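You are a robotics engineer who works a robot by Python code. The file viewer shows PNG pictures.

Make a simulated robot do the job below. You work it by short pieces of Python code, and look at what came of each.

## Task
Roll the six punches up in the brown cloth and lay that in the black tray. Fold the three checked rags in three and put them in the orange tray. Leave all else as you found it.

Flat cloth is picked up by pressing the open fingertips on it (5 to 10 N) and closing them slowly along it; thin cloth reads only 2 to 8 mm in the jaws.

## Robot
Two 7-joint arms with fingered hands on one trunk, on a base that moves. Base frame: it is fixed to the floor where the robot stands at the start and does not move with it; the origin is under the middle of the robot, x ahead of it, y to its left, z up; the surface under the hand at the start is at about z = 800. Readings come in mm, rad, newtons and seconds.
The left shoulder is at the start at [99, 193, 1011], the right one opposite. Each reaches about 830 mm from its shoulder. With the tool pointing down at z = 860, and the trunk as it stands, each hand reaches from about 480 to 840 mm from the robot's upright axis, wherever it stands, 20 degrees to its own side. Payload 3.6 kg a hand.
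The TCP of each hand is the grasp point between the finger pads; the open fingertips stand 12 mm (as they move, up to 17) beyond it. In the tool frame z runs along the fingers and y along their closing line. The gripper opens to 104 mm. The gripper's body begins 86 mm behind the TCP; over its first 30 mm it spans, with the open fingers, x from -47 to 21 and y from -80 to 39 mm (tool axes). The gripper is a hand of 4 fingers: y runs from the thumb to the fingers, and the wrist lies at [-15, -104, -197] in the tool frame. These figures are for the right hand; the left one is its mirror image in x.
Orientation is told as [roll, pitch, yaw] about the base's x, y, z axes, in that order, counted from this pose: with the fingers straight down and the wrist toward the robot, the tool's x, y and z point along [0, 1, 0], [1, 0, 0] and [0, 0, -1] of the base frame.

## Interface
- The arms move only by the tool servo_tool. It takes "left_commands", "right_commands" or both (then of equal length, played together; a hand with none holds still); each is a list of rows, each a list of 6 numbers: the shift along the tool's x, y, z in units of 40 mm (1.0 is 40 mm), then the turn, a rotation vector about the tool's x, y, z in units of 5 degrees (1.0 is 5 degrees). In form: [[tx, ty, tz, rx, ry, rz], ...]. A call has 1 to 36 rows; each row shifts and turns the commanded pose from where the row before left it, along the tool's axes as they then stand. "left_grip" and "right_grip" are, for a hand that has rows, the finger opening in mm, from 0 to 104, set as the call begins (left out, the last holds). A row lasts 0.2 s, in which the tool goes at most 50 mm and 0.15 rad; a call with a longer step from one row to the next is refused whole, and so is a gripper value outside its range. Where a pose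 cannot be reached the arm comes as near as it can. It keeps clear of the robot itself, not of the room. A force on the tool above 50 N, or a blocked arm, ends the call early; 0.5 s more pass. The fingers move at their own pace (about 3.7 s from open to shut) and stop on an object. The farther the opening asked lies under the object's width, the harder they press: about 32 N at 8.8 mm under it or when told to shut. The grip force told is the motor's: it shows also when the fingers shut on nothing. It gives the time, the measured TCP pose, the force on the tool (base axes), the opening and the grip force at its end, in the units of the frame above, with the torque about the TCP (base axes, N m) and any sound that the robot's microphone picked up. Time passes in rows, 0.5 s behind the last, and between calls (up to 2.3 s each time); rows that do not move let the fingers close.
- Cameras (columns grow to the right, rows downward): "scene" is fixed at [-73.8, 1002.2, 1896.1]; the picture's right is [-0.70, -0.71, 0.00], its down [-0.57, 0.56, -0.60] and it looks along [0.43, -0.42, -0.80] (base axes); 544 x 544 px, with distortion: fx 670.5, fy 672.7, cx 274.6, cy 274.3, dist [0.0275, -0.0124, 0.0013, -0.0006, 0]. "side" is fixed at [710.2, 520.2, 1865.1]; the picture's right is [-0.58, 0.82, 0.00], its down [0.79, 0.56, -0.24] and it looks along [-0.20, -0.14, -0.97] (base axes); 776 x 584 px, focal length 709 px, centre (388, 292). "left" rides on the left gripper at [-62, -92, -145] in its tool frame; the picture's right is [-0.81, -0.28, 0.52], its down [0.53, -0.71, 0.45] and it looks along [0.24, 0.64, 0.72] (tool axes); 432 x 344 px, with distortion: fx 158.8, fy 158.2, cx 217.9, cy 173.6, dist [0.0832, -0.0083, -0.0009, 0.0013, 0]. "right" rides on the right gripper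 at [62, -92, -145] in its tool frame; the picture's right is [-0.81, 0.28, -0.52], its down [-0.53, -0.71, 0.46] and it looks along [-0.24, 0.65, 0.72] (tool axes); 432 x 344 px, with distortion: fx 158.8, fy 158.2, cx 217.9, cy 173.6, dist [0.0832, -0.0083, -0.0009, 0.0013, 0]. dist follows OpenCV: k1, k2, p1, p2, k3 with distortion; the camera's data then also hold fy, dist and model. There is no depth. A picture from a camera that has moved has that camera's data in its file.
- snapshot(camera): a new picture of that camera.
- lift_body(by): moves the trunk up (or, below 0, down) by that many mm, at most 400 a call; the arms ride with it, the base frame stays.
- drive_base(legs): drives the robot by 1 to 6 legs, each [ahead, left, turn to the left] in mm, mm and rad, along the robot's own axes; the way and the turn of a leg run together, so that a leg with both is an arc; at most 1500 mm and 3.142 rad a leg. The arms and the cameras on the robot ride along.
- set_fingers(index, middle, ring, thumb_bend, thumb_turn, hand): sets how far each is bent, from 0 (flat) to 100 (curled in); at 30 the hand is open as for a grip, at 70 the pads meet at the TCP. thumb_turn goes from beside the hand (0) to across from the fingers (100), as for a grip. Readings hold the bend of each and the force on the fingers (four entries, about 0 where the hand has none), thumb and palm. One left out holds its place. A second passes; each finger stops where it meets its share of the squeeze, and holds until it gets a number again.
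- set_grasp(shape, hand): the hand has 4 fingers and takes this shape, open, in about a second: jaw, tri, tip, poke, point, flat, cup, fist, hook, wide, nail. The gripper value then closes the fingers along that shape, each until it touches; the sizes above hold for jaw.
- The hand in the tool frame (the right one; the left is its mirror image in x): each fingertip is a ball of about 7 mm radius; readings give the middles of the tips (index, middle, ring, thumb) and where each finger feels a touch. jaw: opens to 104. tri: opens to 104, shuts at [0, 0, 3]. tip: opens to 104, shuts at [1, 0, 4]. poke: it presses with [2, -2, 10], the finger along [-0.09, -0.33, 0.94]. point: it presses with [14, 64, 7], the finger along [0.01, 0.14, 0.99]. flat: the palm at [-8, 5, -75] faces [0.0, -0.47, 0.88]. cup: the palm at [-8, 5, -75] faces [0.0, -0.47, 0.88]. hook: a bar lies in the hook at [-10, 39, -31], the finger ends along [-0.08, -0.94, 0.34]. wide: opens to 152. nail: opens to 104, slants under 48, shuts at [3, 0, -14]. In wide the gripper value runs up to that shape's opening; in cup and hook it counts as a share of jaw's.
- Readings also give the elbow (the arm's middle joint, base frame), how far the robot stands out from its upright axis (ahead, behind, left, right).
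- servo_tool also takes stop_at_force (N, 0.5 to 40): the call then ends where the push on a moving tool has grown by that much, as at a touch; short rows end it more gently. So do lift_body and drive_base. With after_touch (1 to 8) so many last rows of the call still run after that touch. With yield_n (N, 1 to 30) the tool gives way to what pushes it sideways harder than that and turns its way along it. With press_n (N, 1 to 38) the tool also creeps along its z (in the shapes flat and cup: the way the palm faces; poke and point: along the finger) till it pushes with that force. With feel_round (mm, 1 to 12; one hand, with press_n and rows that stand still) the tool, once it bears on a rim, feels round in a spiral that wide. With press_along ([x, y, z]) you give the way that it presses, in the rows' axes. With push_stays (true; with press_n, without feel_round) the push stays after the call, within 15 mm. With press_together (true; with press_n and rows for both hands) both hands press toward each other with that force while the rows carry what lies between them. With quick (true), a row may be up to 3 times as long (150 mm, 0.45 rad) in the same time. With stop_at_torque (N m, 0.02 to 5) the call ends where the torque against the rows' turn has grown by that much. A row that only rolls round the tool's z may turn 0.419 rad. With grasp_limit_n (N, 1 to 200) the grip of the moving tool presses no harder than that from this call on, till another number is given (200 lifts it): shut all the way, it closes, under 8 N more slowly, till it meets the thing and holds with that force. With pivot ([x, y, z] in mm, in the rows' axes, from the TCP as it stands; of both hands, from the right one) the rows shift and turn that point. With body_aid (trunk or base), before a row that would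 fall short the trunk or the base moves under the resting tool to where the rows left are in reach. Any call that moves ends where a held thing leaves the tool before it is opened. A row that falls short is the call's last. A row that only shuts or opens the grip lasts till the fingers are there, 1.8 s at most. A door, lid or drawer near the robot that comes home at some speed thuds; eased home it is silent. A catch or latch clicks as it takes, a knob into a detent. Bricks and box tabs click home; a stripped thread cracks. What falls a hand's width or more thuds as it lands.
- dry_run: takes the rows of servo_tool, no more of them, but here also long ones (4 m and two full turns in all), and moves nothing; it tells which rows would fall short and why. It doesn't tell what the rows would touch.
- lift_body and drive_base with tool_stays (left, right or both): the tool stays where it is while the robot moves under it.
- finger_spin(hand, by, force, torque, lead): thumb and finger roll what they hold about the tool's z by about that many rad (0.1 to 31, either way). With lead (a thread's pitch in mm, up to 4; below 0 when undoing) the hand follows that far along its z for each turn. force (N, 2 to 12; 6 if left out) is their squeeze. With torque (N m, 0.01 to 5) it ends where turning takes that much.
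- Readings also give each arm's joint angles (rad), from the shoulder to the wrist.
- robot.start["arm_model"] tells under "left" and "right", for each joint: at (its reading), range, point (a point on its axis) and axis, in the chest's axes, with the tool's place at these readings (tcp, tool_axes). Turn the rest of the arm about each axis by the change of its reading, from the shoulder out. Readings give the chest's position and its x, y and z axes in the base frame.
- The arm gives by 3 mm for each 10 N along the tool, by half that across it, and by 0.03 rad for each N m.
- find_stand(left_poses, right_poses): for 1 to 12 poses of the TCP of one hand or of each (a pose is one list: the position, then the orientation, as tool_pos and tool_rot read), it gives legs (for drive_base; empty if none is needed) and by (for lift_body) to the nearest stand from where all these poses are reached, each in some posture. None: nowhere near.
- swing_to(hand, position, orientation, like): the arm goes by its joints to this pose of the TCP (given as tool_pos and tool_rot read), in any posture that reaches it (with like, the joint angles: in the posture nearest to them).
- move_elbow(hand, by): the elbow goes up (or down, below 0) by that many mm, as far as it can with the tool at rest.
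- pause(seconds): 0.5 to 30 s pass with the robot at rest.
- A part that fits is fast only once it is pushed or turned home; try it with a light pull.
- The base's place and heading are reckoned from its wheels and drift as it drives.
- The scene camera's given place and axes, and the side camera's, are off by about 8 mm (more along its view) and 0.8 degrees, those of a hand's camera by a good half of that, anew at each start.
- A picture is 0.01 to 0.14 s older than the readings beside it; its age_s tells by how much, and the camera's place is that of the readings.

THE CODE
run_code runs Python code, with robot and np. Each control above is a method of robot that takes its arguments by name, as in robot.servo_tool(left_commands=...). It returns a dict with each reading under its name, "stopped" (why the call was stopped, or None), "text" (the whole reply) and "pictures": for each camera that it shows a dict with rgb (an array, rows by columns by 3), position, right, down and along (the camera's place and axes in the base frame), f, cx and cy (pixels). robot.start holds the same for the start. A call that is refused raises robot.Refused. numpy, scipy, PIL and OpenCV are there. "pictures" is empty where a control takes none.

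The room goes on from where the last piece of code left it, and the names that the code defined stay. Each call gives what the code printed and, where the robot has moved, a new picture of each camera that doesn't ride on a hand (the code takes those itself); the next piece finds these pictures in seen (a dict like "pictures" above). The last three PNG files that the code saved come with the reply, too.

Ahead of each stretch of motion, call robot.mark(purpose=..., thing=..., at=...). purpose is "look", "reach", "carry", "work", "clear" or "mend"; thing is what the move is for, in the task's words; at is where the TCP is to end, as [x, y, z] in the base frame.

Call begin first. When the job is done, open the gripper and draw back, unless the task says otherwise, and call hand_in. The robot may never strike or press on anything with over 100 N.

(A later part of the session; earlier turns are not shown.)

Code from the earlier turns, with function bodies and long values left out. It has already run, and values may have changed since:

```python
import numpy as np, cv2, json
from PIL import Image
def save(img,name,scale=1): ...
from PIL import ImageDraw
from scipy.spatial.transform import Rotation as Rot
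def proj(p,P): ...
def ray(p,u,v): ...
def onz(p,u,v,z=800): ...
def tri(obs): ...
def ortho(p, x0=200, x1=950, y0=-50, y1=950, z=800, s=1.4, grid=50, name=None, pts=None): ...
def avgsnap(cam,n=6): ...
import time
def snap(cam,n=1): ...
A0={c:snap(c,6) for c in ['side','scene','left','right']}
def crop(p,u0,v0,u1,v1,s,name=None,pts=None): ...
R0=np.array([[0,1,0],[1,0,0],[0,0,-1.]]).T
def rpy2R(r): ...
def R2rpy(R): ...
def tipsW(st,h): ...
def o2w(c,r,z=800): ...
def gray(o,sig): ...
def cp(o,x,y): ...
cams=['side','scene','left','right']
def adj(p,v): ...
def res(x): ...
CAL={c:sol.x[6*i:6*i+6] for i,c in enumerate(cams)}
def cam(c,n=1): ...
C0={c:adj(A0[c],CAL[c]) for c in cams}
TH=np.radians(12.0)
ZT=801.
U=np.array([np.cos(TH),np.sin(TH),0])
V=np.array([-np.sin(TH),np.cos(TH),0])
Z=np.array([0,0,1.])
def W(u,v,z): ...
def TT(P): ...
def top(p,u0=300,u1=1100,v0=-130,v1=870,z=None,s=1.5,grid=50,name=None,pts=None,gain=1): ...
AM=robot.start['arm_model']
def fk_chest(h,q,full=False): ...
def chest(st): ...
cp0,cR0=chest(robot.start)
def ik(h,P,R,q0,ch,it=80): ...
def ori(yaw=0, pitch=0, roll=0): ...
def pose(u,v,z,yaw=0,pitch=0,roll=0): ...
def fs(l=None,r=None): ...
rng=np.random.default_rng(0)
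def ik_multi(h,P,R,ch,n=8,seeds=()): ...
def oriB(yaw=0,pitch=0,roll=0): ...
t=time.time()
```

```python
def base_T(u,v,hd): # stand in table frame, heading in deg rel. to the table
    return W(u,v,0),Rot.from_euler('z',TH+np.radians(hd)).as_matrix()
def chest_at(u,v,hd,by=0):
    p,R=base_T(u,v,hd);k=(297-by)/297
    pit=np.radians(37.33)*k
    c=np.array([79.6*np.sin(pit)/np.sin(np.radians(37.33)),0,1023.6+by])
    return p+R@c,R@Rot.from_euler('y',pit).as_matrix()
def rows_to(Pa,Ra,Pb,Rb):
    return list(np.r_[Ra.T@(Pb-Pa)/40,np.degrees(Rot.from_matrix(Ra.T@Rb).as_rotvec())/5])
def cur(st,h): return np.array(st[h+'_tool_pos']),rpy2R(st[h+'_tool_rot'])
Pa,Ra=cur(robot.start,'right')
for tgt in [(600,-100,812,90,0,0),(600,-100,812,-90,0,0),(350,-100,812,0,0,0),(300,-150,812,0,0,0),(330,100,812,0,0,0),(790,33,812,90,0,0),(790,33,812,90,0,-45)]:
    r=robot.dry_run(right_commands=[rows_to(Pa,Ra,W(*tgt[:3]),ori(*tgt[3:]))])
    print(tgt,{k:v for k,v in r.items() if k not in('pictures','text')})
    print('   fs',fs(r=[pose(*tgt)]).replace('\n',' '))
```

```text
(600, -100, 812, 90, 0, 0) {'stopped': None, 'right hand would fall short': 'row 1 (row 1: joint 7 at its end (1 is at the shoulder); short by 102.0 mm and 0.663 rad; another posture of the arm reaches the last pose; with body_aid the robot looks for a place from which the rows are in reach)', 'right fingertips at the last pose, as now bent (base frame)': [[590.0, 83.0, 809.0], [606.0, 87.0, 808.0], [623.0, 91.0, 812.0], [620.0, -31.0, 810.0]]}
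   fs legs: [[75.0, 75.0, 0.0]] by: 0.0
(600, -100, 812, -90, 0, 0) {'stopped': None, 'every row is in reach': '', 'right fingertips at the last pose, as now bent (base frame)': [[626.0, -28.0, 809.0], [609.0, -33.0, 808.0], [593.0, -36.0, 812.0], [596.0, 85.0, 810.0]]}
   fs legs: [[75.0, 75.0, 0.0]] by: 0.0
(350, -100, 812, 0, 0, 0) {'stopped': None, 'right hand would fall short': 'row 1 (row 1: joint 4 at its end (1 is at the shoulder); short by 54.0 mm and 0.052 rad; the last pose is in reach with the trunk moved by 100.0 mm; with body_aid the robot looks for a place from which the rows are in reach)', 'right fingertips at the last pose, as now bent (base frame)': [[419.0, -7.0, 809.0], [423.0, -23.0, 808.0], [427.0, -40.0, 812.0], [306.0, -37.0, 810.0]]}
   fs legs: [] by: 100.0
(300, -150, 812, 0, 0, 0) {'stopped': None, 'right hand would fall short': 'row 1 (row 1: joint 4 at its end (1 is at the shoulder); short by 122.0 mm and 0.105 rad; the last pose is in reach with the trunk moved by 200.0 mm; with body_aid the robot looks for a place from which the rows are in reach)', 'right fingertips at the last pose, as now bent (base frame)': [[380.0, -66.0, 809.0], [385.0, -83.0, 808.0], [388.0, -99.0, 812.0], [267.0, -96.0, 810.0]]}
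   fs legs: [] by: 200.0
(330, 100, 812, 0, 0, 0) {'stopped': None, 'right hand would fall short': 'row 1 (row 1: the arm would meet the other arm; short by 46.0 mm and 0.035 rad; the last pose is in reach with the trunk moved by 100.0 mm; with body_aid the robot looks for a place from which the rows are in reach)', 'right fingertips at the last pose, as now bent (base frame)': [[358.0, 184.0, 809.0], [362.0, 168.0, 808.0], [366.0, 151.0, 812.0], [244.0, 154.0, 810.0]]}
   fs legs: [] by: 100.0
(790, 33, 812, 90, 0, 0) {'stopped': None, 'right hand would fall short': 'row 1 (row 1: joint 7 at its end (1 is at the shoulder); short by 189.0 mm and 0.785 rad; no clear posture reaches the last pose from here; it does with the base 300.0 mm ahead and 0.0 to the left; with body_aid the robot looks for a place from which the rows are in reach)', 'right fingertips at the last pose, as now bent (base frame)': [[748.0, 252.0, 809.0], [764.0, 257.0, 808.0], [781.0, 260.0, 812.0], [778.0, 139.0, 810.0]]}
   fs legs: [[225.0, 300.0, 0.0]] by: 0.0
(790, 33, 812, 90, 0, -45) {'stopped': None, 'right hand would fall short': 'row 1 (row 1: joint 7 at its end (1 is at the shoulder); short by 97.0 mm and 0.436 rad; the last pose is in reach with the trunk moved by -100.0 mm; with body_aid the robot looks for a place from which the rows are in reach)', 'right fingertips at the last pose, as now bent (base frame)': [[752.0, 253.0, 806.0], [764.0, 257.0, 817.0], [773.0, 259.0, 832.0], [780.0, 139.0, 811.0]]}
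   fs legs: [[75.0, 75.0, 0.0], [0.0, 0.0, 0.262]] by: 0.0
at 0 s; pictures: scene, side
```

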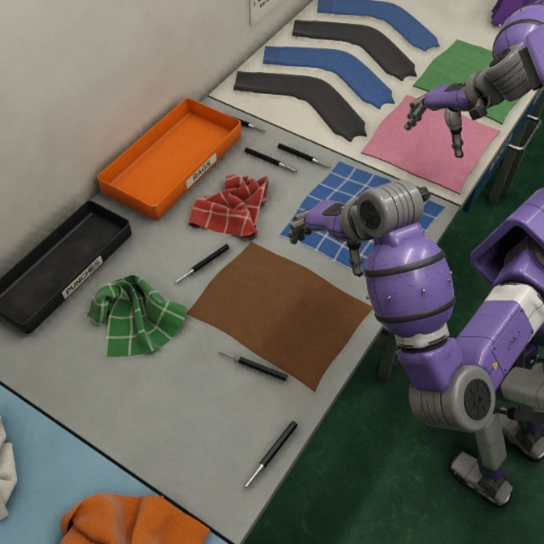

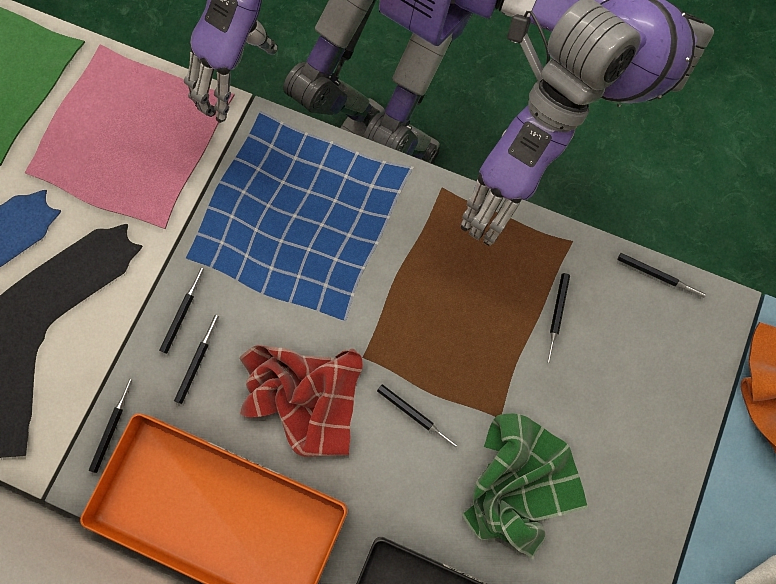

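```python
def sols(h,P,R,ch,n=30):
    o=ik_multi(h,P,R,ch,n,[AM[h]['at']])
    return o
def elb(h,q,ch): return TT(ch[0]+ch[1]@fk_chest(h,q,True)[2][3])
ch=chest_at(196,-42,-12)
for q in sols('right',W(790,33,812),ori(90),ch,12): print(q.round(2),elb('right',q,ch).round())
print()
for st_ in [(150,200,0),(150,250,0),(200,250,0),(250,250,0),(150,150,20),(200,200,15)]:
    p,R=base_T(*st_)
    out=[]
    for tg in [(790,33,812,-90),(790,33,812,90),(730,-22,812,-90),(730,-22,812,90),(885,-42,812,-90),(925,-38,812,-90),(925,-38,812,90)]:
        # same pose relative to the present stand
        Pl=R.T@(W(*tg[:3])-p)+np.array([3,-1.5,0]);Rl=R.T@ori(*tg[3:])
        x=robot.dry_run(right_commands=[rows_to(Pa,Ra,Pl,Rl)])
        t_=x.get('right hand would fall short','ok')
        s='ok' if t_=='ok' else ('post' if 'another posture' in t_ else ('trunk'+t_.split('moved by')[1][:6] if 'trunk moved' in t_ else 'no'))
        out.append((s,len(sols('right',W(*tg[:3]),ori(*tg[3:]),chest_at(*st_),8))))
    print(st_,out)
```

```text
[ 1.97 -0.28 -0.86  0.7   1.33 -1.46 -0.96] [ 555. -207.  956.]
[ 1.88 -0.37 -0.53  0.7   0.98 -1.58 -1.02] [ 547. -184.  941.]
[ 1.97 -0.28 -0.86  0.7   1.32 -1.46 -0.96] [ 554. -206.  955.]

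(150, 200, 0) [('ok', 3), ('post', 2), ('ok', 1), ('post', 4), ('trunk -150.', 0), ('trunk -150.', 0), ('no', 0)]
(150, 250, 0) [('ok', 4), ('post', 4), ('ok', 4), ('post', 4), ('trunk -150.', 0), ('trunk -150.', 0), ('no', 0)]
(200, 250, 0) [('ok', 3), ('post', 4), ('ok', 7), ('post', 3), ('ok', 6), ('trunk -50.0', 0), ('no', 0)]
(250, 250, 0) [('ok', 3), ('post', 5), ('ok', 4), ('post', 6), ('ok', 4), ('ok', 5), ('no', 0)]
(150, 150, 20) [('ok', 5), ('post', 5), ('ok', 8), ('post', 7), ('ok', 9), ('trunk -50.0', 0), ('no', 0)]
(200, 200, 15) [('ok', 8), ('post', 7), ('ok', 7), ('post', 4), ('ok', 7), ('ok', 8), ('no', 0)]
at 0 s; pictures: scene, side
```

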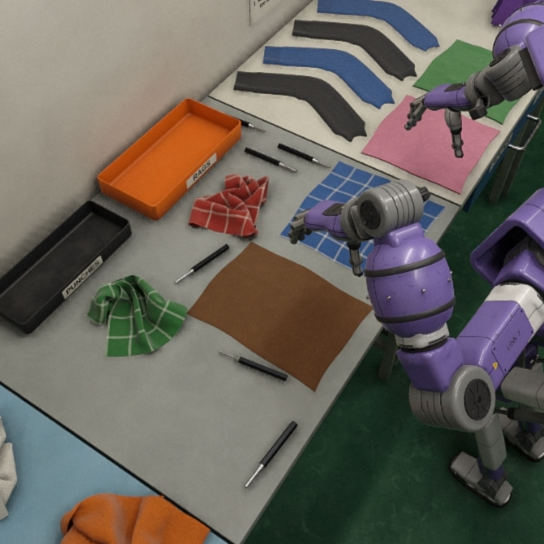

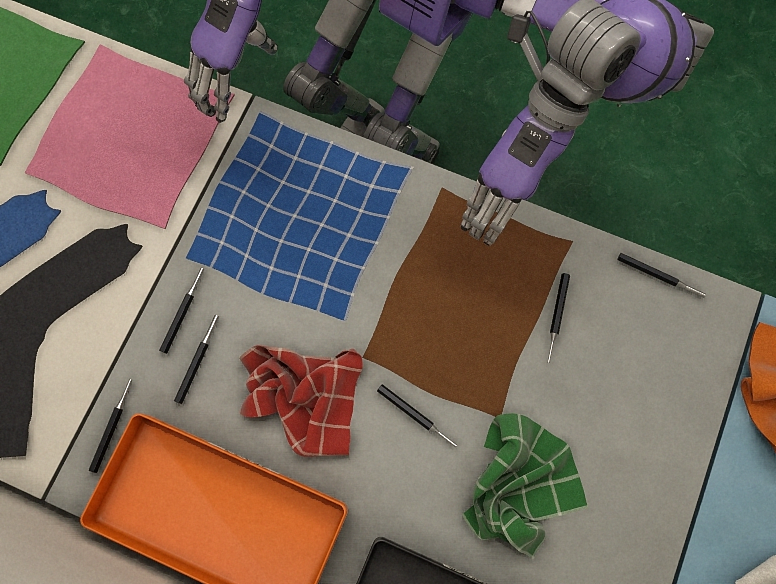

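```python
def path_rows(Pa,Ra,wps):
    rows=[]
    for Pb,Rb in wps:
        rows.append(rows_to(Pa,Ra,Pb,Rb));Pa,Ra=Pb,Rb
    return rows
def dry_at(st_,h,tgs,st=None):
    st=st or robot.start
    p,R=base_T(*st_);bx,by_,bh=st['robot x, y, heading'];Rb=Rot.from_euler('z',bh).as_matrix()
    wps=[(Rb@R.T@(W(*tg[:3])-p)+np.array([bx,by_,0]),Rb@R.T@ori(*tg[3:])) for tg in tgs]
    x=robot.dry_run(**{h+'_commands':path_rows(*cur(st,h),wps)})
    return x.get(h+' hand would fall short','ok')
for st_ in [(170,230,12),(170,260,5),(190,260,0),(200,230,10),(160,200,20),(190,300,5)]:
    tg=[(732,-20,880,-90),(732,-20,812,-90),(732,-20,880,-90),(480,380,880,0,-20),(480,380,815,0,-20),(480,380,880,0,-20),(790,35,880,-90),(790,35,812,-90),(790,35,880,-90),(500,380,880,0,-20),(855,-42,870,-85),(855,-42,812,-85),(750,-42,820,-85),(520,310,880,0,-20),(520,310,815,0,-20),(715,350,880,14),(715,350,812,14)]
    print(st_,dry_at(st_,'right',tg)[:400])
a=top(C0['side'],620,1010,-90,80,z=ZT+7,s=3.5,grid=25);b=top(C0['side'],350,760,280,720,z=ZT+7,s=3,grid=25)
save(a,'a.png');save(b,'b.png')
```

```text
(170, 230, 12) ok
(170, 260, 5) ok
(190, 260, 0) ok
(200, 230, 10) ok
(160, 200, 20) ok
(190, 300, 5) ok
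at 0 s; pictures: scene, side, a.png, b.png
```

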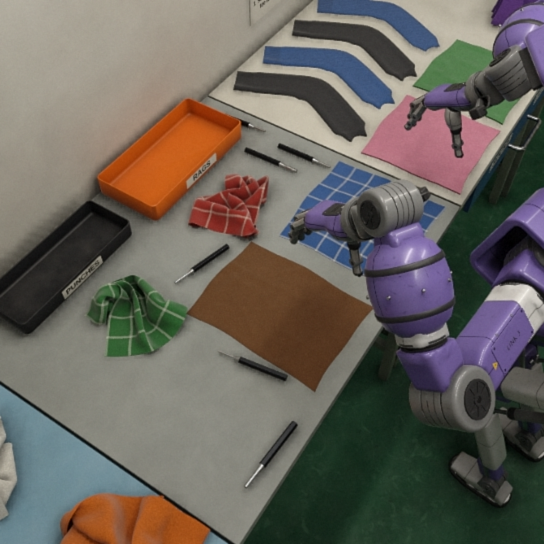

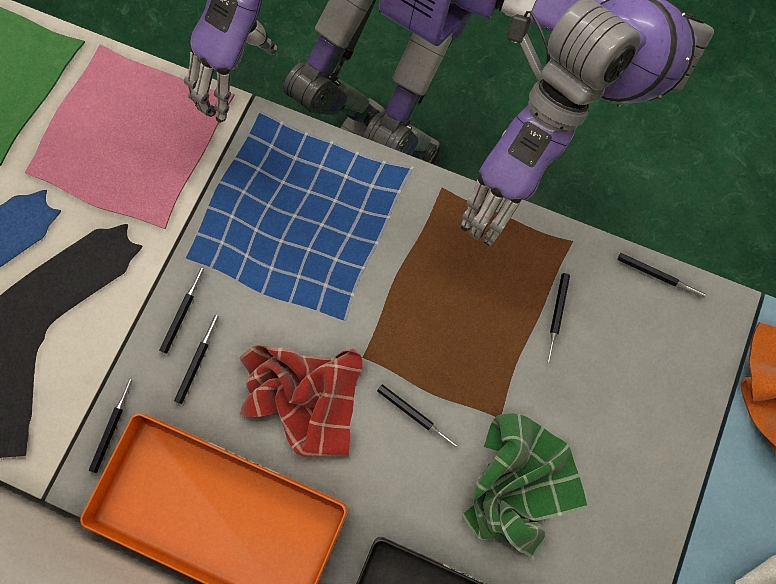

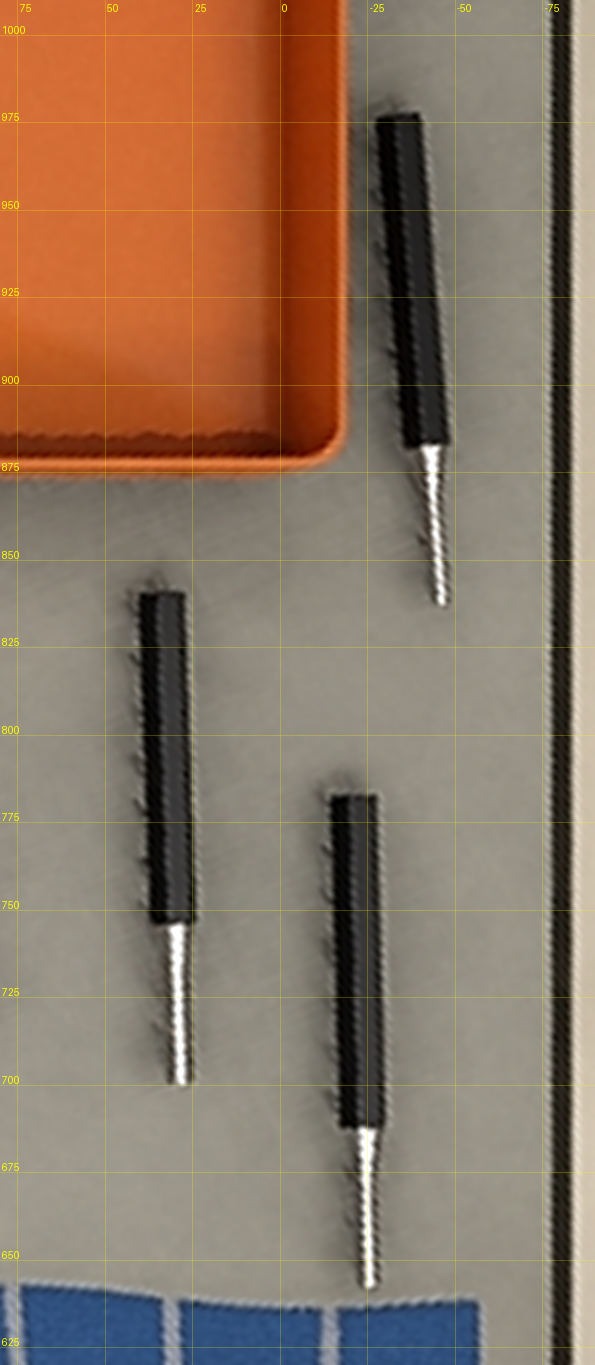

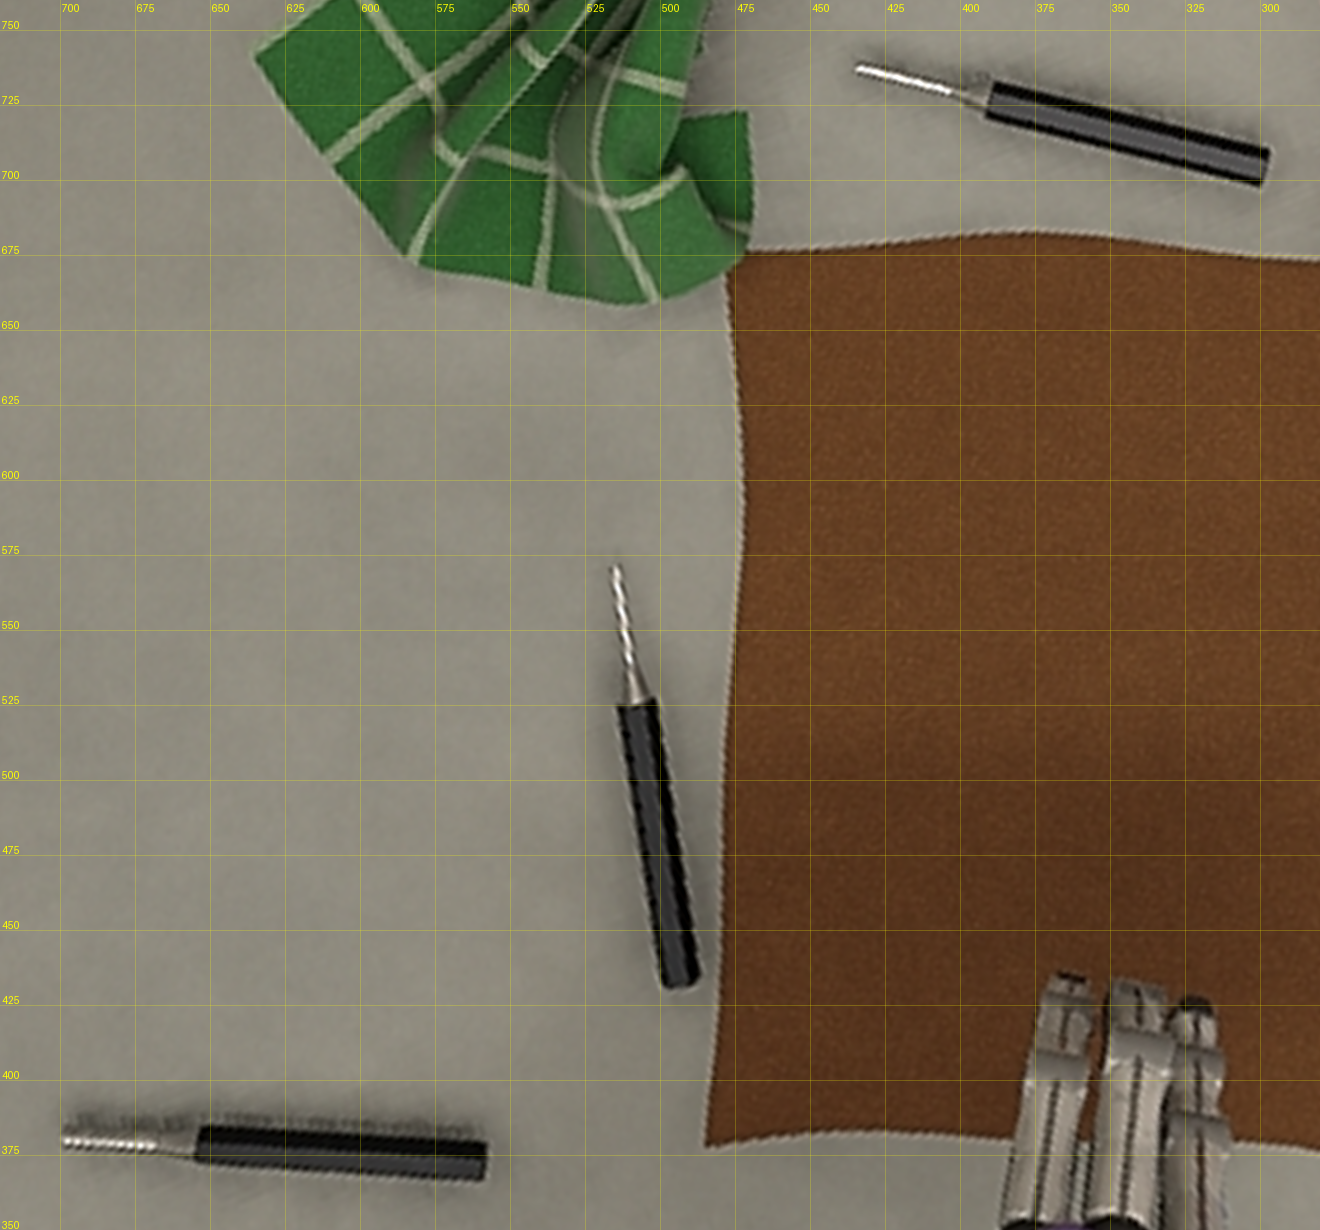

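```python
ST=dict(robot.start)
DR=np.zeros(3)  # drift: true = Rz(DR[2]) about DC, + DR[:2]
DC=np.zeros(3)
def Rz(a): return Rot.from_euler('z',a).as_matrix()
def told2true(P,R=None):
    Q=Rz(DR[2])@(np.asarray(P,float)-DC)+DC+np.r_[DR[:2],0]
    return Q if R is None else (Q,Rz(DR[2])@R)
def true2told(P,R=None):
    Q=Rz(-DR[2])@(np.asarray(P,float)-DC-np.r_[DR[:2],0])+DC
    return Q if R is None else (Q,Rz(-DR[2])@R)
def now(h): return told2true(*cur(ST,h))
def ypr(R):
    M=Rz(-TH)@R
    # R=Rz(yaw) R0 Rx(-pitch) Ry(roll)
    a=Rot.from_matrix(R0.T@M).as_euler('ZXY');return np.degrees([-a[0],-a[1],a[2]])
def upd(r,show=True,hs=('left','right')):
    global ST,LAST
    LAST=r
    for k,v in r.items():
        if k not in('pictures','text'): ST[k]=v
    if show:
        print('t',r.get('time_s'),'stopped:',r.get('stopped'))
        for h in hs:
            P,R=now(h)
            print(' ',h,'uvz',TT(P).round(1),'ypr',ypr(R).round(1),'w',ST[h+'_gripper_width'],'g',ST[h+'_grasp_force'],'F',TT(ST[h+'_wrist_force']).round(1),'ff',ST[h+'_finger forces'],'elb',TT(told2true(ST[h+'_elbow'])).round(),'q',ST[h+'_joint angles'])
        known=set(robot.start.keys())
        ex={k:v for k,v in r.items() if k not in known}
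        if ex: print('  extra',ex)
    return r
def mark(purpose,thing,P):
    robot.mark(purpose=purpose,thing=thing,at=[round(float(x),1) for x in true2told(P)])
def base_now():
    x,y,hd=ST['robot x, y, heading'];P=told2true([x,y,0]);return P,hd+DR[2]
def leg_to(u,v,hd):
    P,h0=base_now();d=Rz(-h0)@(W(u,v,0)-P);th=TH+np.radians(hd)-h0
    if abs(th)<1e-4: return [float(d[0]),float(d[1]),0.]
    Vm=np.array([[np.sin(th),-(1-np.cos(th))],[1-np.cos(th),np.sin(th)]])/th
    a=np.linalg.solve(Vm,d[:2]);return [float(a[0]),float(a[1]),float(th)]
def show_base():
    P,h=base_now();print('base',TT(P).round(1),np.degrees(h-TH).round(2),'chest',TT(told2true(ST['chest position'])).round(1),'pitch',np.degrees(np.arcsin(-ST['chest axes'][0][2])).round(1),ST['trunk travel left (down, up)'])
print(ypr(ori(30,20,-10)))
PU={'P4':((840.5,33.7),(700.5,28.5)),'P5':((782.5,-20.8),(642,-25.4)),'P6':((977,-33.7),(837,-45.7)),'P3':((704.5,298),(737.5,434.5)),'P2':((432,493),(571,515)),'P1':((373,558),(379.5,699))}
lg=leg_to(165,255,5);print(lg)
mark('reach','punch',W(731,-22,812))
upd(robot.drive_base(legs=[lg]));show_base()
```

```text
[ 30.  20. -10.]
[146.39714263552773, 267.82449486090337, 0.30070597283903605]
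t 3.0 stopped: None
  left uvz [ 484.1  722.7 1022.1] ypr [5.1 0.1 0. ] w 103.7 g 0.0 F [-0.2  0.1 -0.1] ff [0.0, 0.1, 0.1, 0.0, 0.0, 0.0] elb [ 178.  768. 1015.] q [-0.628, 1.368, 2.11, 2.044, 1.721, -1.709, 0.3]
  right uvz [ 571.2  366.4 1007.7] ypr [5.1 0.1 0.1] w 103.7 g 0.0 F [-0.1 -0.1  0.1] ff [0.0, 0.0, 0.0, 0.0, 0.0, 0.0] elb [ 550.   67. 1170.] q [2.737, 0.204, -1.358, 1.983, -1.618, 1.791, -1.382]
base [167.5 262.7   0. ] 5.02 chest [ 246.6  268.1 1023.6] pitch 37.3 [-239.0, 297.0]
at 3 s; pictures: scene, side
```

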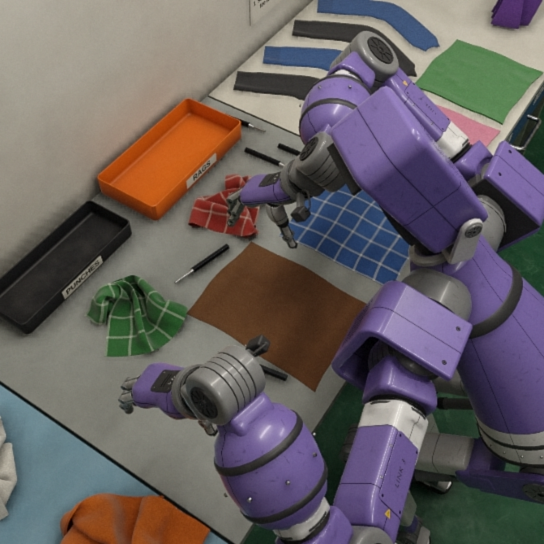

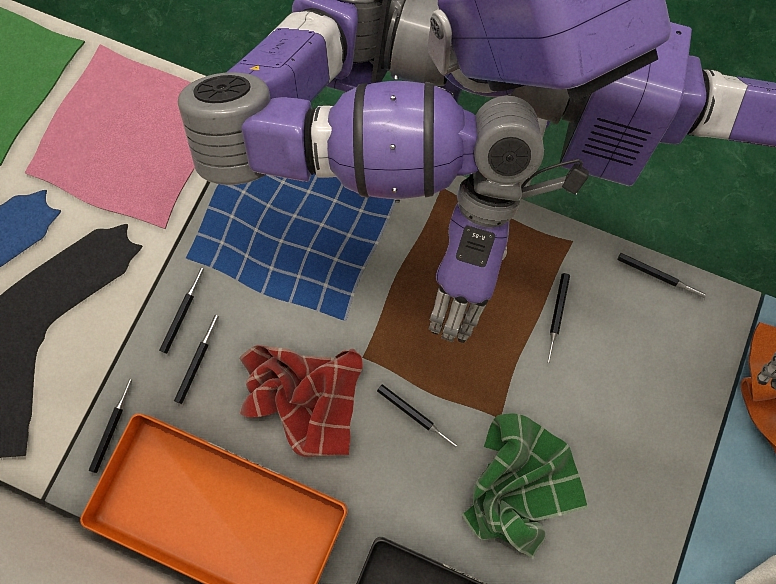

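```python
def hcam(c,n=2):
    p=cam(c,n)
    if c in('left','right'):
        B=np.stack([p['right'],p['down'],p['along']],1)
        p['position'],B=told2true(p['position'],B);p['right'],p['down'],p['along']=B.T
    return p
def match_pts(pa,pb,pts,z=None,w=22,srch=14,s=2.,thr=.75,verbose=True):
    # pts (u,v) in reference pb; returns where pa sees them
    out=[]
    for q in pts:
        zz=q[2] if len(q)>2 else z
        A=top(pa,q[0]-w-srch,q[0]+w+srch,q[1]-w-srch,q[1]+w+srch,z=zz,s=s,grid=0).astype(np.float32)
        B=cv2.GaussianBlur(top(pb,q[0]-w,q[0]+w,q[1]-w,q[1]+w,z=zz,s=s,grid=0).astype(np.float32),(0,0),2.)
        m=cv2.matchTemplate(A,B,cv2.TM_CCOEFF_NORMED);m=cv2.resize(m,None,fx=4,fy=4,interpolation=cv2.INTER_CUBIC)
        _,mx,_,l=cv2.minMaxLoc(m);dv=-(((l[0]+.5)/4-.5)/s-srch);du=-(((l[1]+.5)/4-.5)/s-srch)
        if verbose: print(q,round(mx,2),round(du,1),round(dv,1))
        if mx>thr and max(abs(du),abs(dv))<srch-1: out.append((q[0],q[1],du,dv))
    return np.array(out)
HL,HR=hcam('left',3),hcam('right',3)
save(np.vstack([top(HL,330,900,-130,870,s=1.3),top(HR,330,900,-130,870,s=1.3)]),'a.png')
LM=[(631,210),(637,-58),(673,257),(597,162),(600,72),(378,485),(375,264),(741,636),(549,158),(503,162)]
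print('L');match_pts(HL,C0['side'],LM);print('R');match_pts(HR,C0['side'],LM)
T=np.vstack([tipsW(ST,'left'),tipsW(ST,'right')]);S1=cam('side',3);S2=cam('scene',3)
save(np.hstack([crop(S1,400,250,520,370,4,pts=proj(S1,T)),crop(S2,200,150,320,270,4,pts=proj(S2,T)),crop(S2,100,330,220,450,4,pts=proj(S2,T))]),'b.png')
```

```text
L
(631, 210) 0.0 14.2 14.2
(637, -58) 0.0 14.2 14.2
(673, 257) 0.0 14.2 14.2
(597, 162) 0.0 14.2 14.2
(600, 72) 0.0 14.2 14.2
(378, 485) 0.0 14.2 14.2
(375, 264) 0.0 14.2 14.2
(741, 636) 0.98 4.8 -1.8
(549, 158) 0.0 14.2 14.2
(503, 162) 0.0 14.2 14.2
R
(631, 210) 0.58 -14.2 -7.8
(637, -58) 0.93 -2.3 0.8
(673, 257) 0.33 12.7 -10.7
(597, 162) 0.83 0.3 -0.2
(600, 72) 0.82 -0.7 -0.7
(378, 485) 0.0 -4.2 1.2
(375, 264) 0.0 14.2 14.2
(741, 636) 0.98 5.3 -1.4
(549, 158) 0.9 0.1 0.2
(503, 162) 0.83 0.3 0.8
at 3 s; pictures: a.png, b.png
```

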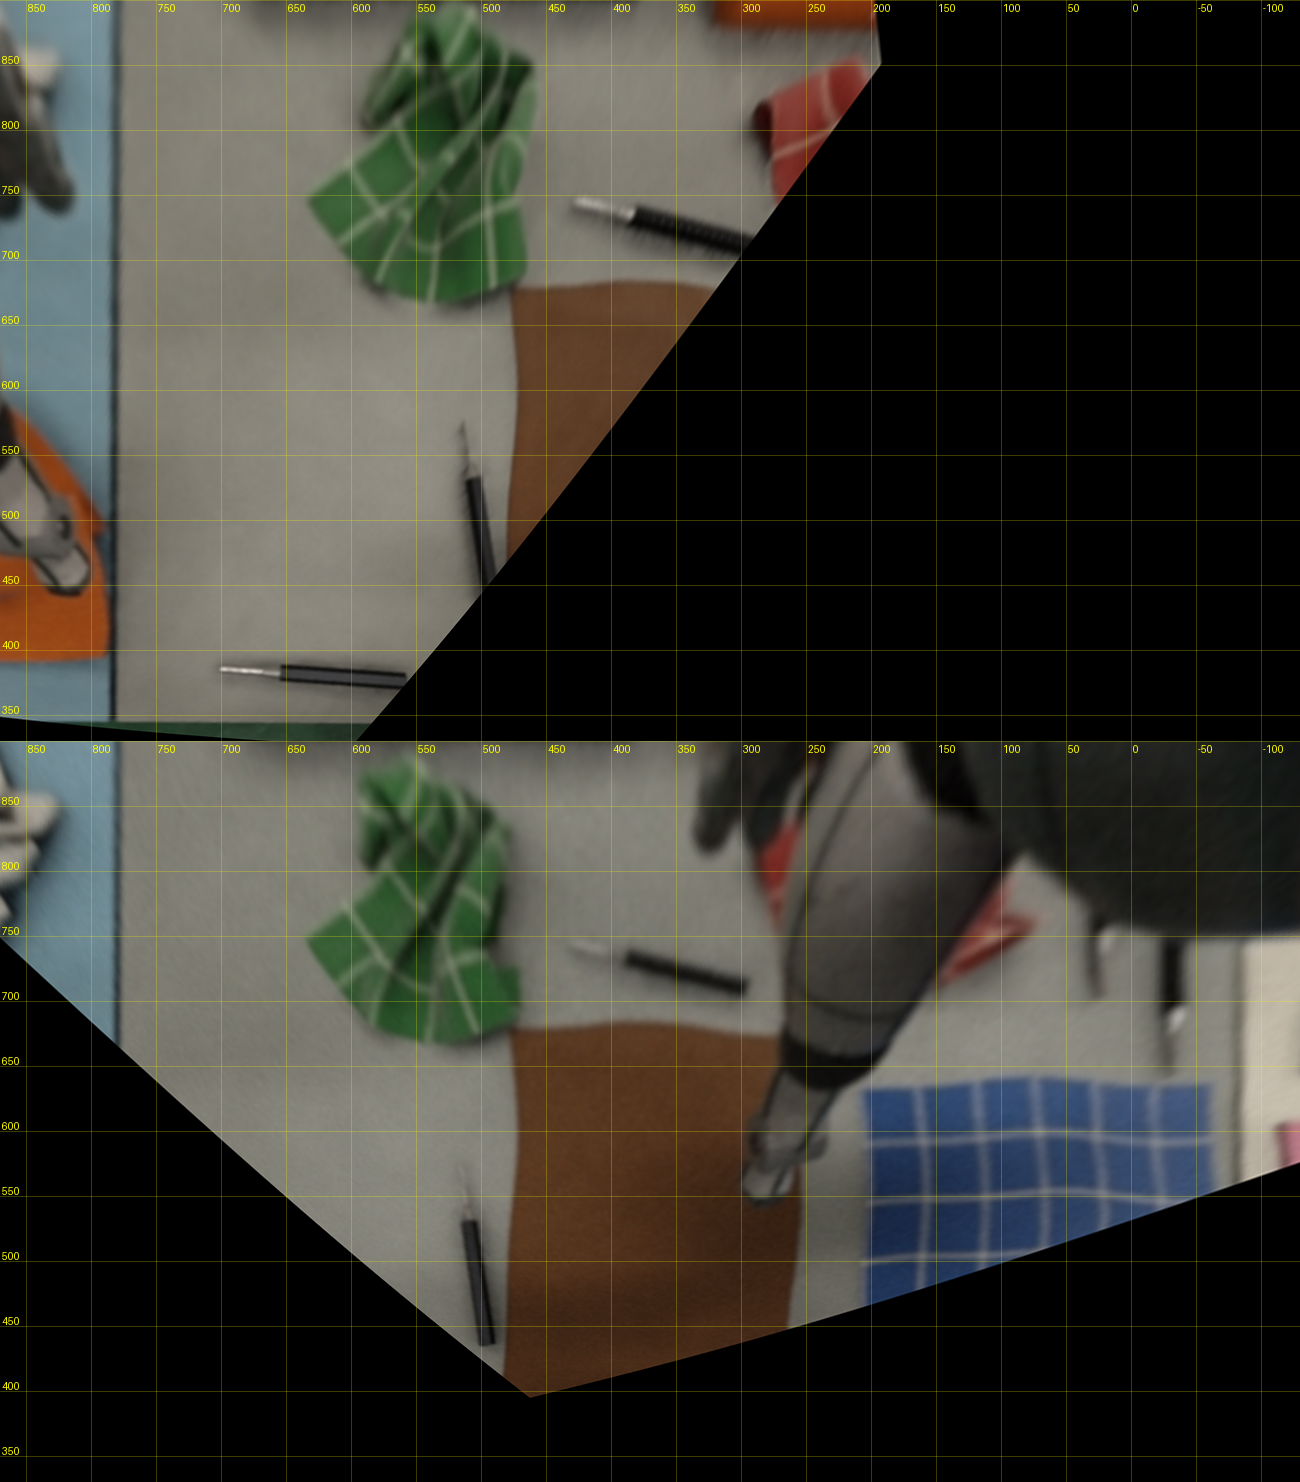

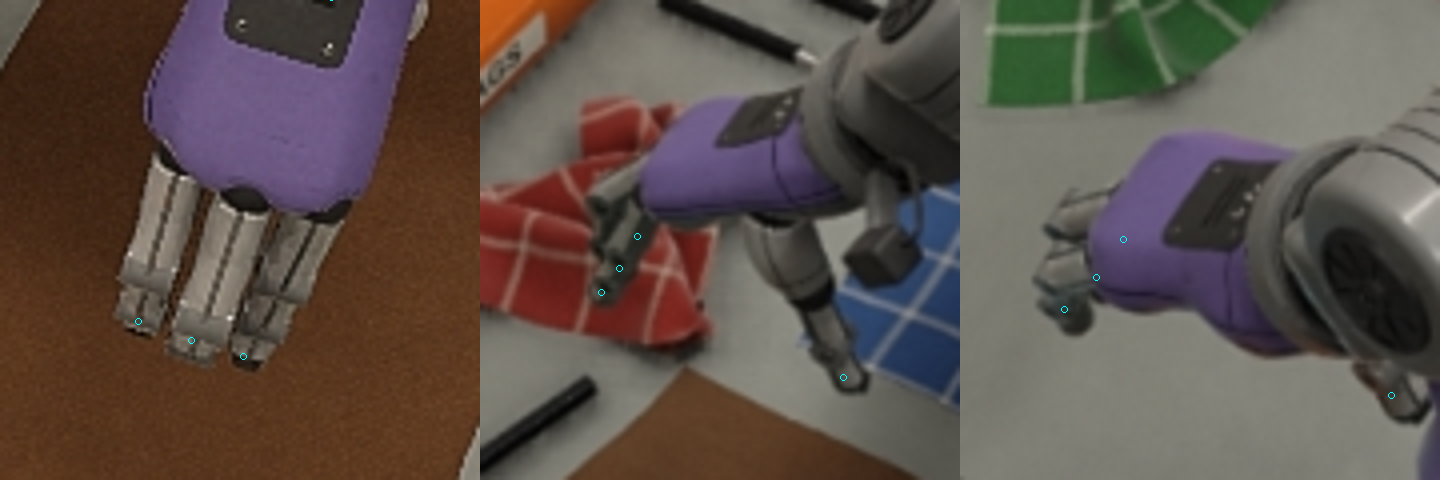

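```python
def apply_drift(M):
    # M rows: u,v,du,dv (seen minus true). Updates DR/DC
    global DR,DC
    M=np.asarray(M,float);c=M[:,:2].mean(0);d=M[:,:2]-c
    A=np.zeros((2*len(M)+1,3));b=np.r_[-M[:,2:].ravel(),0]
    A[0:-1:2,0]=1;A[1:-1:2,1]=1;A[0:-1:2,2]=-d[:,1];A[1:-1:2,2]=d[:,0];A[-1,2]=80
    x=np.linalg.lstsq(A,b,rcond=None)[0];print('fit',x.round(4),'res',(A@x-b).round(1))
    cw=W(c[0],c[1],0);O=told2true(np.zeros(3));O=Rz(x[2])@(O-cw)+cw+W(x[0],x[1],0)
    DC=np.zeros(3);DR=np.array([O[0],O[1],DR[2]+x[2]])
apply_drift([(741,636,4.8,-1.8),(741,636,5.3,-1.4),(637,-58,-2.3,.8),(597,162,.3,-.2),(600,72,-.7,-.7),(549,158,.1,.2),(503,162,.3,.8),(378,610,4,3)])
from scipy.spatial.transform import Slerp
from scipy.ndimage import gaussian_filter1d
def PZ(u,v,z,yaw=0,pitch=0,roll=0): return (W(u,v,z),ori(yaw,pitch,roll))
def dense(seq,vmax,wmax,blend):
    # seq: list of hands, each list of (P,R) with same count. returns param s, per-hand P, Rot
    n=len(seq[0]);L=[]
    for i in range(n-1):
        L.append(max(1e-3,max(max(np.linalg.norm(s[i+1][0]-s[i][0])/vmax,Rot.from_matrix(s[i][1].T@s[i+1][1]).magnitude()/wmax) for s in seq)))
    return np.r_[0,np.cumsum(L)]
def make_rows(starts,wps,vmax=42,wmax=.125,blend=.7,ease=1.5,endslow=None):
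    seq=[[starts[h]]+list(wps[h]) for h in wps];S=dense(seq,vmax,wmax,blend);Lt=S[-1]
    n=max(1,int(np.ceil(Lt+(ease if Lt>1 else 0))))
    t=(np.arange(n)+.5);vel=np.minimum(1,np.minimum(t,n-t)/max(ease,.5)) if Lt>1 else np.ones(n)
    while vel.sum()<Lt-1e-6:
        n+=1;t=(np.arange(n)+.5);vel=np.minimum(1,np.minimum(t,n-t)/max(ease,.5))
    ss=np.cumsum(vel)/vel.sum()*Lt;out={}
    for h,s in zip(wps,seq):
        Ps=np.array([p for p,_ in s]);sl=Slerp(S,Rot.from_matrix(np.array([r for _,r in s])))
        Pa,Ra=s[0];rows=[]
        for x in ss:
            b=min(blend,x,Lt-x);xs=np.clip(x+np.linspace(-1,1,9)*max(b,0),0,Lt)
            Pb=np.array([np.interp(xs,S,Ps[:,k]).mean() for k in range(3)]);Rb=sl(xs).mean().as_matrix()
            rows.append([float(a) for a in rows_to(Pa,Ra,Pb,Rb)]);Pa,Ra=Pb,Rb
        out[h]=rows
    return out
def go(left=None,right=None,lg=None,rg=None,vmax=42,wmax=.125,blend=.7,ease=1.5,pre=0,post=0,dry=False,show=True,check=True,**kw):
    wps={h:w for h,w in(('left',left),('right',right)) if w is not None}
    rows=make_rows({h:now(h) for h in wps},wps,vmax,wmax,blend,ease)
    for h in rows: rows[h]=[[0.]*6]*pre+rows[h]+[[0.]*6]*post
    n=len(next(iter(rows.values())))
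    assert n<=36,n
    if dry or check:
        x=robot.dry_run(**{h+'_commands':rows[h] for h in rows})
        bad={k:v for k,v in x.items() if 'short' in k}
        if dry: print(n,'rows',bad or 'ok');return bad
        if bad: print(bad);raise RuntimeError('falls short')
    a={h+'_commands':rows[h] for h in rows}
    if lg is not None:a['left_grip']=lg
    if rg is not None:a['right_grip']=rg
    return upd(robot.servo_tool(**a,**kw),show,tuple(rows))
def hold(hs,n=1,lg=None,rg=None,show=True,**kw):
    a={h+'_commands':[[0.]*6]*n for h in hs}
    if lg is not None:a['left_grip']=lg
    if rg is not None:a['right_grip']=rg
    return upd(robot.servo_tool(**a,**kw),show,tuple(hs))
def punch_grasp(k,d=47,flip=False):
    b,t=map(np.array,PU[k]);e=(t-b)/np.linalg.norm(t-b);g=b+e*d
    return g,np.degrees(np.arctan2(e[1],e[0]))
for k in PU: print(k,punch_grasp(k))
g,a=punch_grasp('P5',48)
yaw=a+90
mark('reach','punch',W(g[0],g[1],860))
go(right=[PZ(690,60,920,yaw*.8),PZ(g[0],g[1],860,yaw)],rg=30)
print(ST['right_fingertips'])
HR=hcam('right',3);save(HR['rgb'],'a.png',3)
top(HR,620,900,-110,110,z=ZT+7,s=4,grid=25,name='b.png',pts=[PU['P5'][0],PU['P5'][1],PU['P4'][0],PU['P4'][1]]);
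```

```text
fit [-1.475  -0.0875  0.0101] res [-0.1 -0.4  0.4 -0.  -0.2  1.2  0.2 -0.2  0.1 -0.7  0.  -0.3  0.2 -0.2
 -0.6  0.7  0.8]
P4 (array([793.5323869 ,  31.95548866]), np.float64(-177.87284888714922))
P5 (array([735.52516992, -22.33796597]), np.float64(-178.12479377802424))
P6 (array([930.1717075 , -37.71385364]), np.float64(-175.10090754621226))
P3 (array([715.54446234, 343.68391239]), np.float64(76.40905155215867))
P2 (array([478.42214832, 500.34739038]), np.float64(8.993792398755565))
P1 (array([375.16436809, 604.95013856]), np.float64(87.36057386209275))
t 6.5 stopped: None
  right uvz [734.8 -22.1 859.8] ypr [-88.1   0.1  -0.3] w 30.4 g 0.0 F [-0.1 -0.1  0. ] ff [0.0, 0.1, 0.0, 0.0, 0.0, 0.0] elb [ 514. -122. 1082.] q [2.587, 0.862, -1.936, 1.705, -1.785, 1.946, -0.78]
  extra {"right joints allow a turn about the tool's z of": [3.316, -1.92]}
[[5.8, 21.7, 4.4], [-11.6, 21.7, 4.6], [-26.9, 23.5, -0.1], [-0.2, -23.2, 3.4]]
at 6 s; pictures: scene, side, a.png, b.png
```

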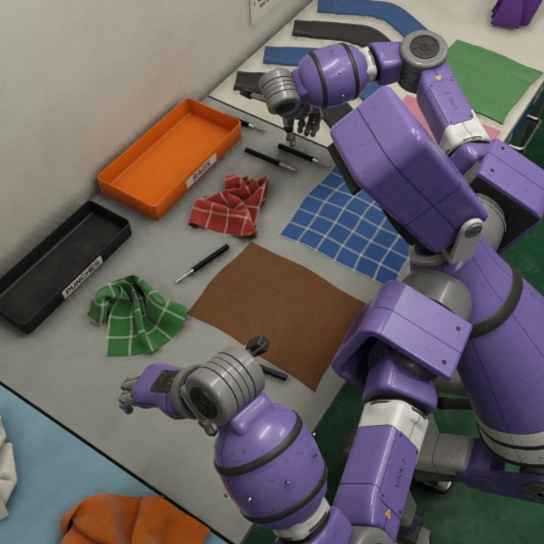

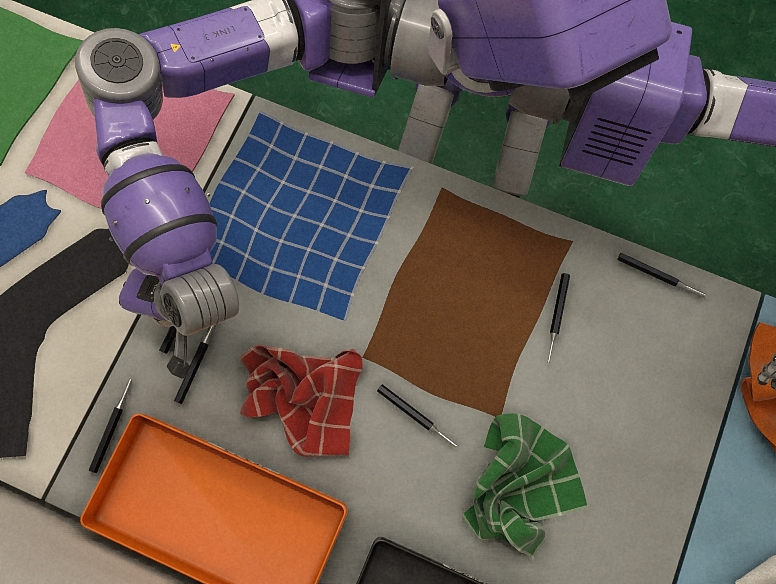

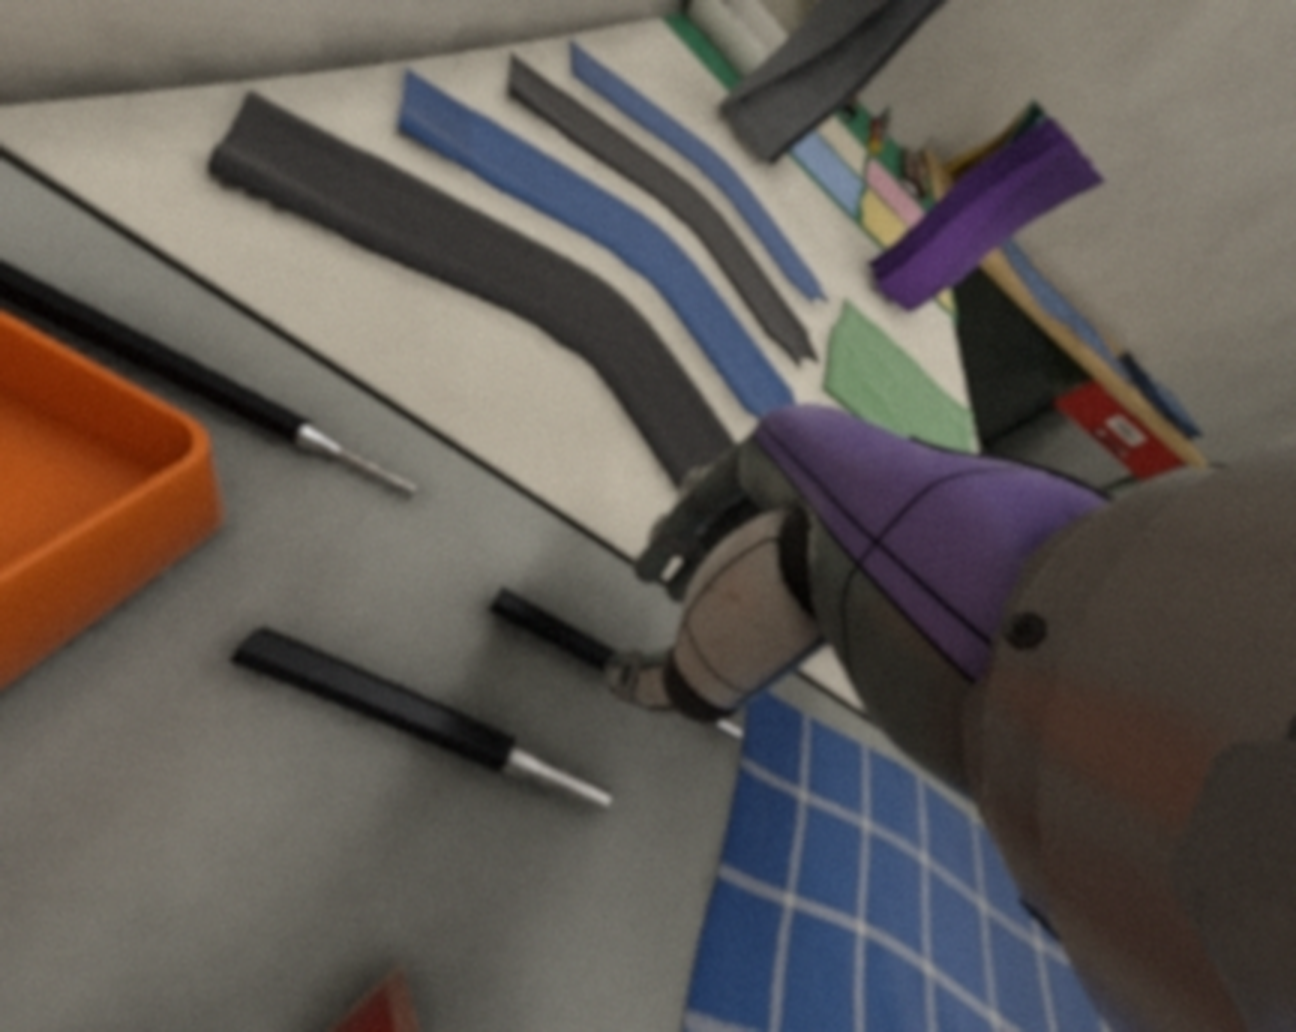

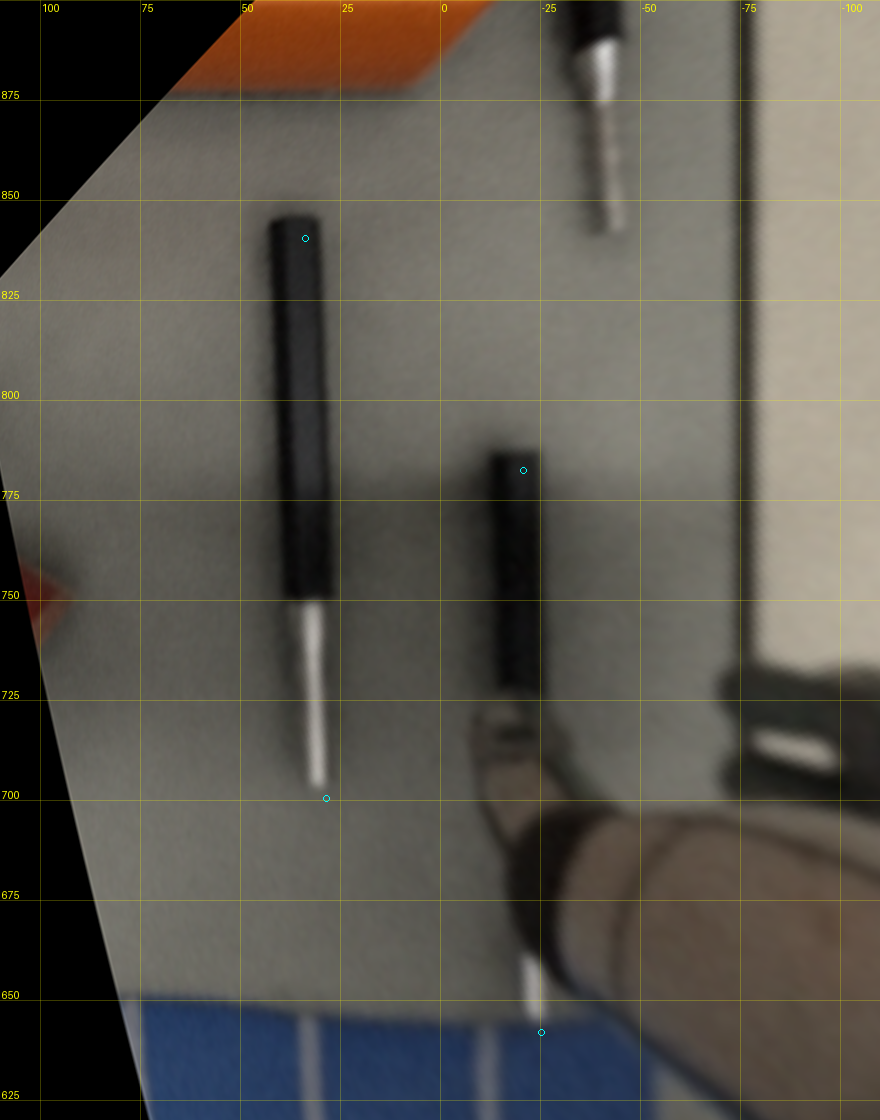

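```python
g=g+np.array([2,1.5])
mark('reach','punch',W(g[0],g[1],813))
go(right=[PZ(g[0],g[1],824,yaw)],vmax=25,show=False)
go(right=[PZ(g[0],g[1],806,yaw)],vmax=3,ease=0,stop_at_force=2.5)
print(LAST['text'])
```

```text
t 9.2 stopped: stopped in row 7 (right hand): the force on the tool changed by as much as was asked; the commanded pose now lies on the row's line, as far along as the tool got
  right uvz [736.4 -20.7 812.5] ypr [-88.   -0.1   0.2] w 30.7 g 0.0 F [0.  0.  0.2] ff [0.0, 0.1, 0.0, 0.0, 0.4, 0.0] elb [ 519. -122. 1062.] q [2.494, 0.864, -1.955, 1.717, -1.84, 1.868, -0.723]
  extra {'right_touch': [None, None, None, [3.1, -26.2, 11.9]], "right joints allow a turn about the tool's z of": [4.014, -1.92], 'stopped in row 7 (right hand)': "the force on the tool changed by as much as was asked; the commanded pose now lies on the row's line, as far along as the tool got"}
time_s: 9.2
left_tool_pos: [323.4, 808.5, 1021.7]
left_tool_rot: [0.0, -0.002, 0.298]
left_wrist_force: [-0.3, 0.1, 0.0]
left_wrist_torque: [-0.01, -0.04, -0.01]
left_gripper_width: 103.7
left_grasp_force: 0.1
left_shape: jaw
left_bend: [30.0, 30.0, 30.0, 30.0, 97.0]
left_finger forces: [0.0, 0.0, 0.0, 0.1, 0.0, 0.1]
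left_fingertips: [[-6.5, 58.6, 3.0], [10.7, 58.5, 3.2], [27.3, 59.9, 0.1], [-0.4, -59.4, 2.5]]
left_joint angles: [-0.628, 1.367, 2.108, 2.046, 1.721, -1.705, 0.3]
left_elbow: [13.0, 788.0, 1015.0]
right_tool_pos: [723.2, 131.2, 812.5]
right_tool_rot: [0.003, 0.002, -1.337]
right_wrist_force: [0.0, 0.0, 0.2]
right_wrist_torque: [0.01, -0.03, 0.0]
right_gripper_width: 30.7
right_grasp_force: 0.0
right_shape: jaw
right_bend: [59.0, 59.0, 58.0, 58.0, 100.0]
right_finger forces: [0.0, 0.1, 0.0, 0.0, 0.4, 0.0]
right_fingertips: [[5.8, 21.7, 4.4], [-11.6, 21.7, 4.6], [-26.9, 23.5, -0.1], [-0.2, -23.2, 3.4]]
right_touch: [-, -, -, [3.1, -26.2, 11.9]]
right_joint angles: [2.494, 0.864, -1.955, 1.717, -1.84, 1.868, -0.723]
right_elbow: [530.0, -11.0, 1062.0]
right joints allow a turn about the tool's z of: [4.014, -1.92]
trunk travel left (down, up): [-240.0, 296.0]
robot x, y, heading: [109.3, 292.1, 0.297]
stands out: [630.0, 290.0, 570.0, 490.0]
chest position: [185.5, 314.3, 1024.4]
chest axes: [[0.7604, 0.2343, -0.6058], [-0.2945, 0.9557, 0.0], [0.5789, 0.1784, 0.7956]]
stopped in row 7 (right hand): the force on the tool changed by as much as was asked; the commanded pose now lies on the row's line, as far along as the tool got
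at 9 s; pictures: scene, side
```

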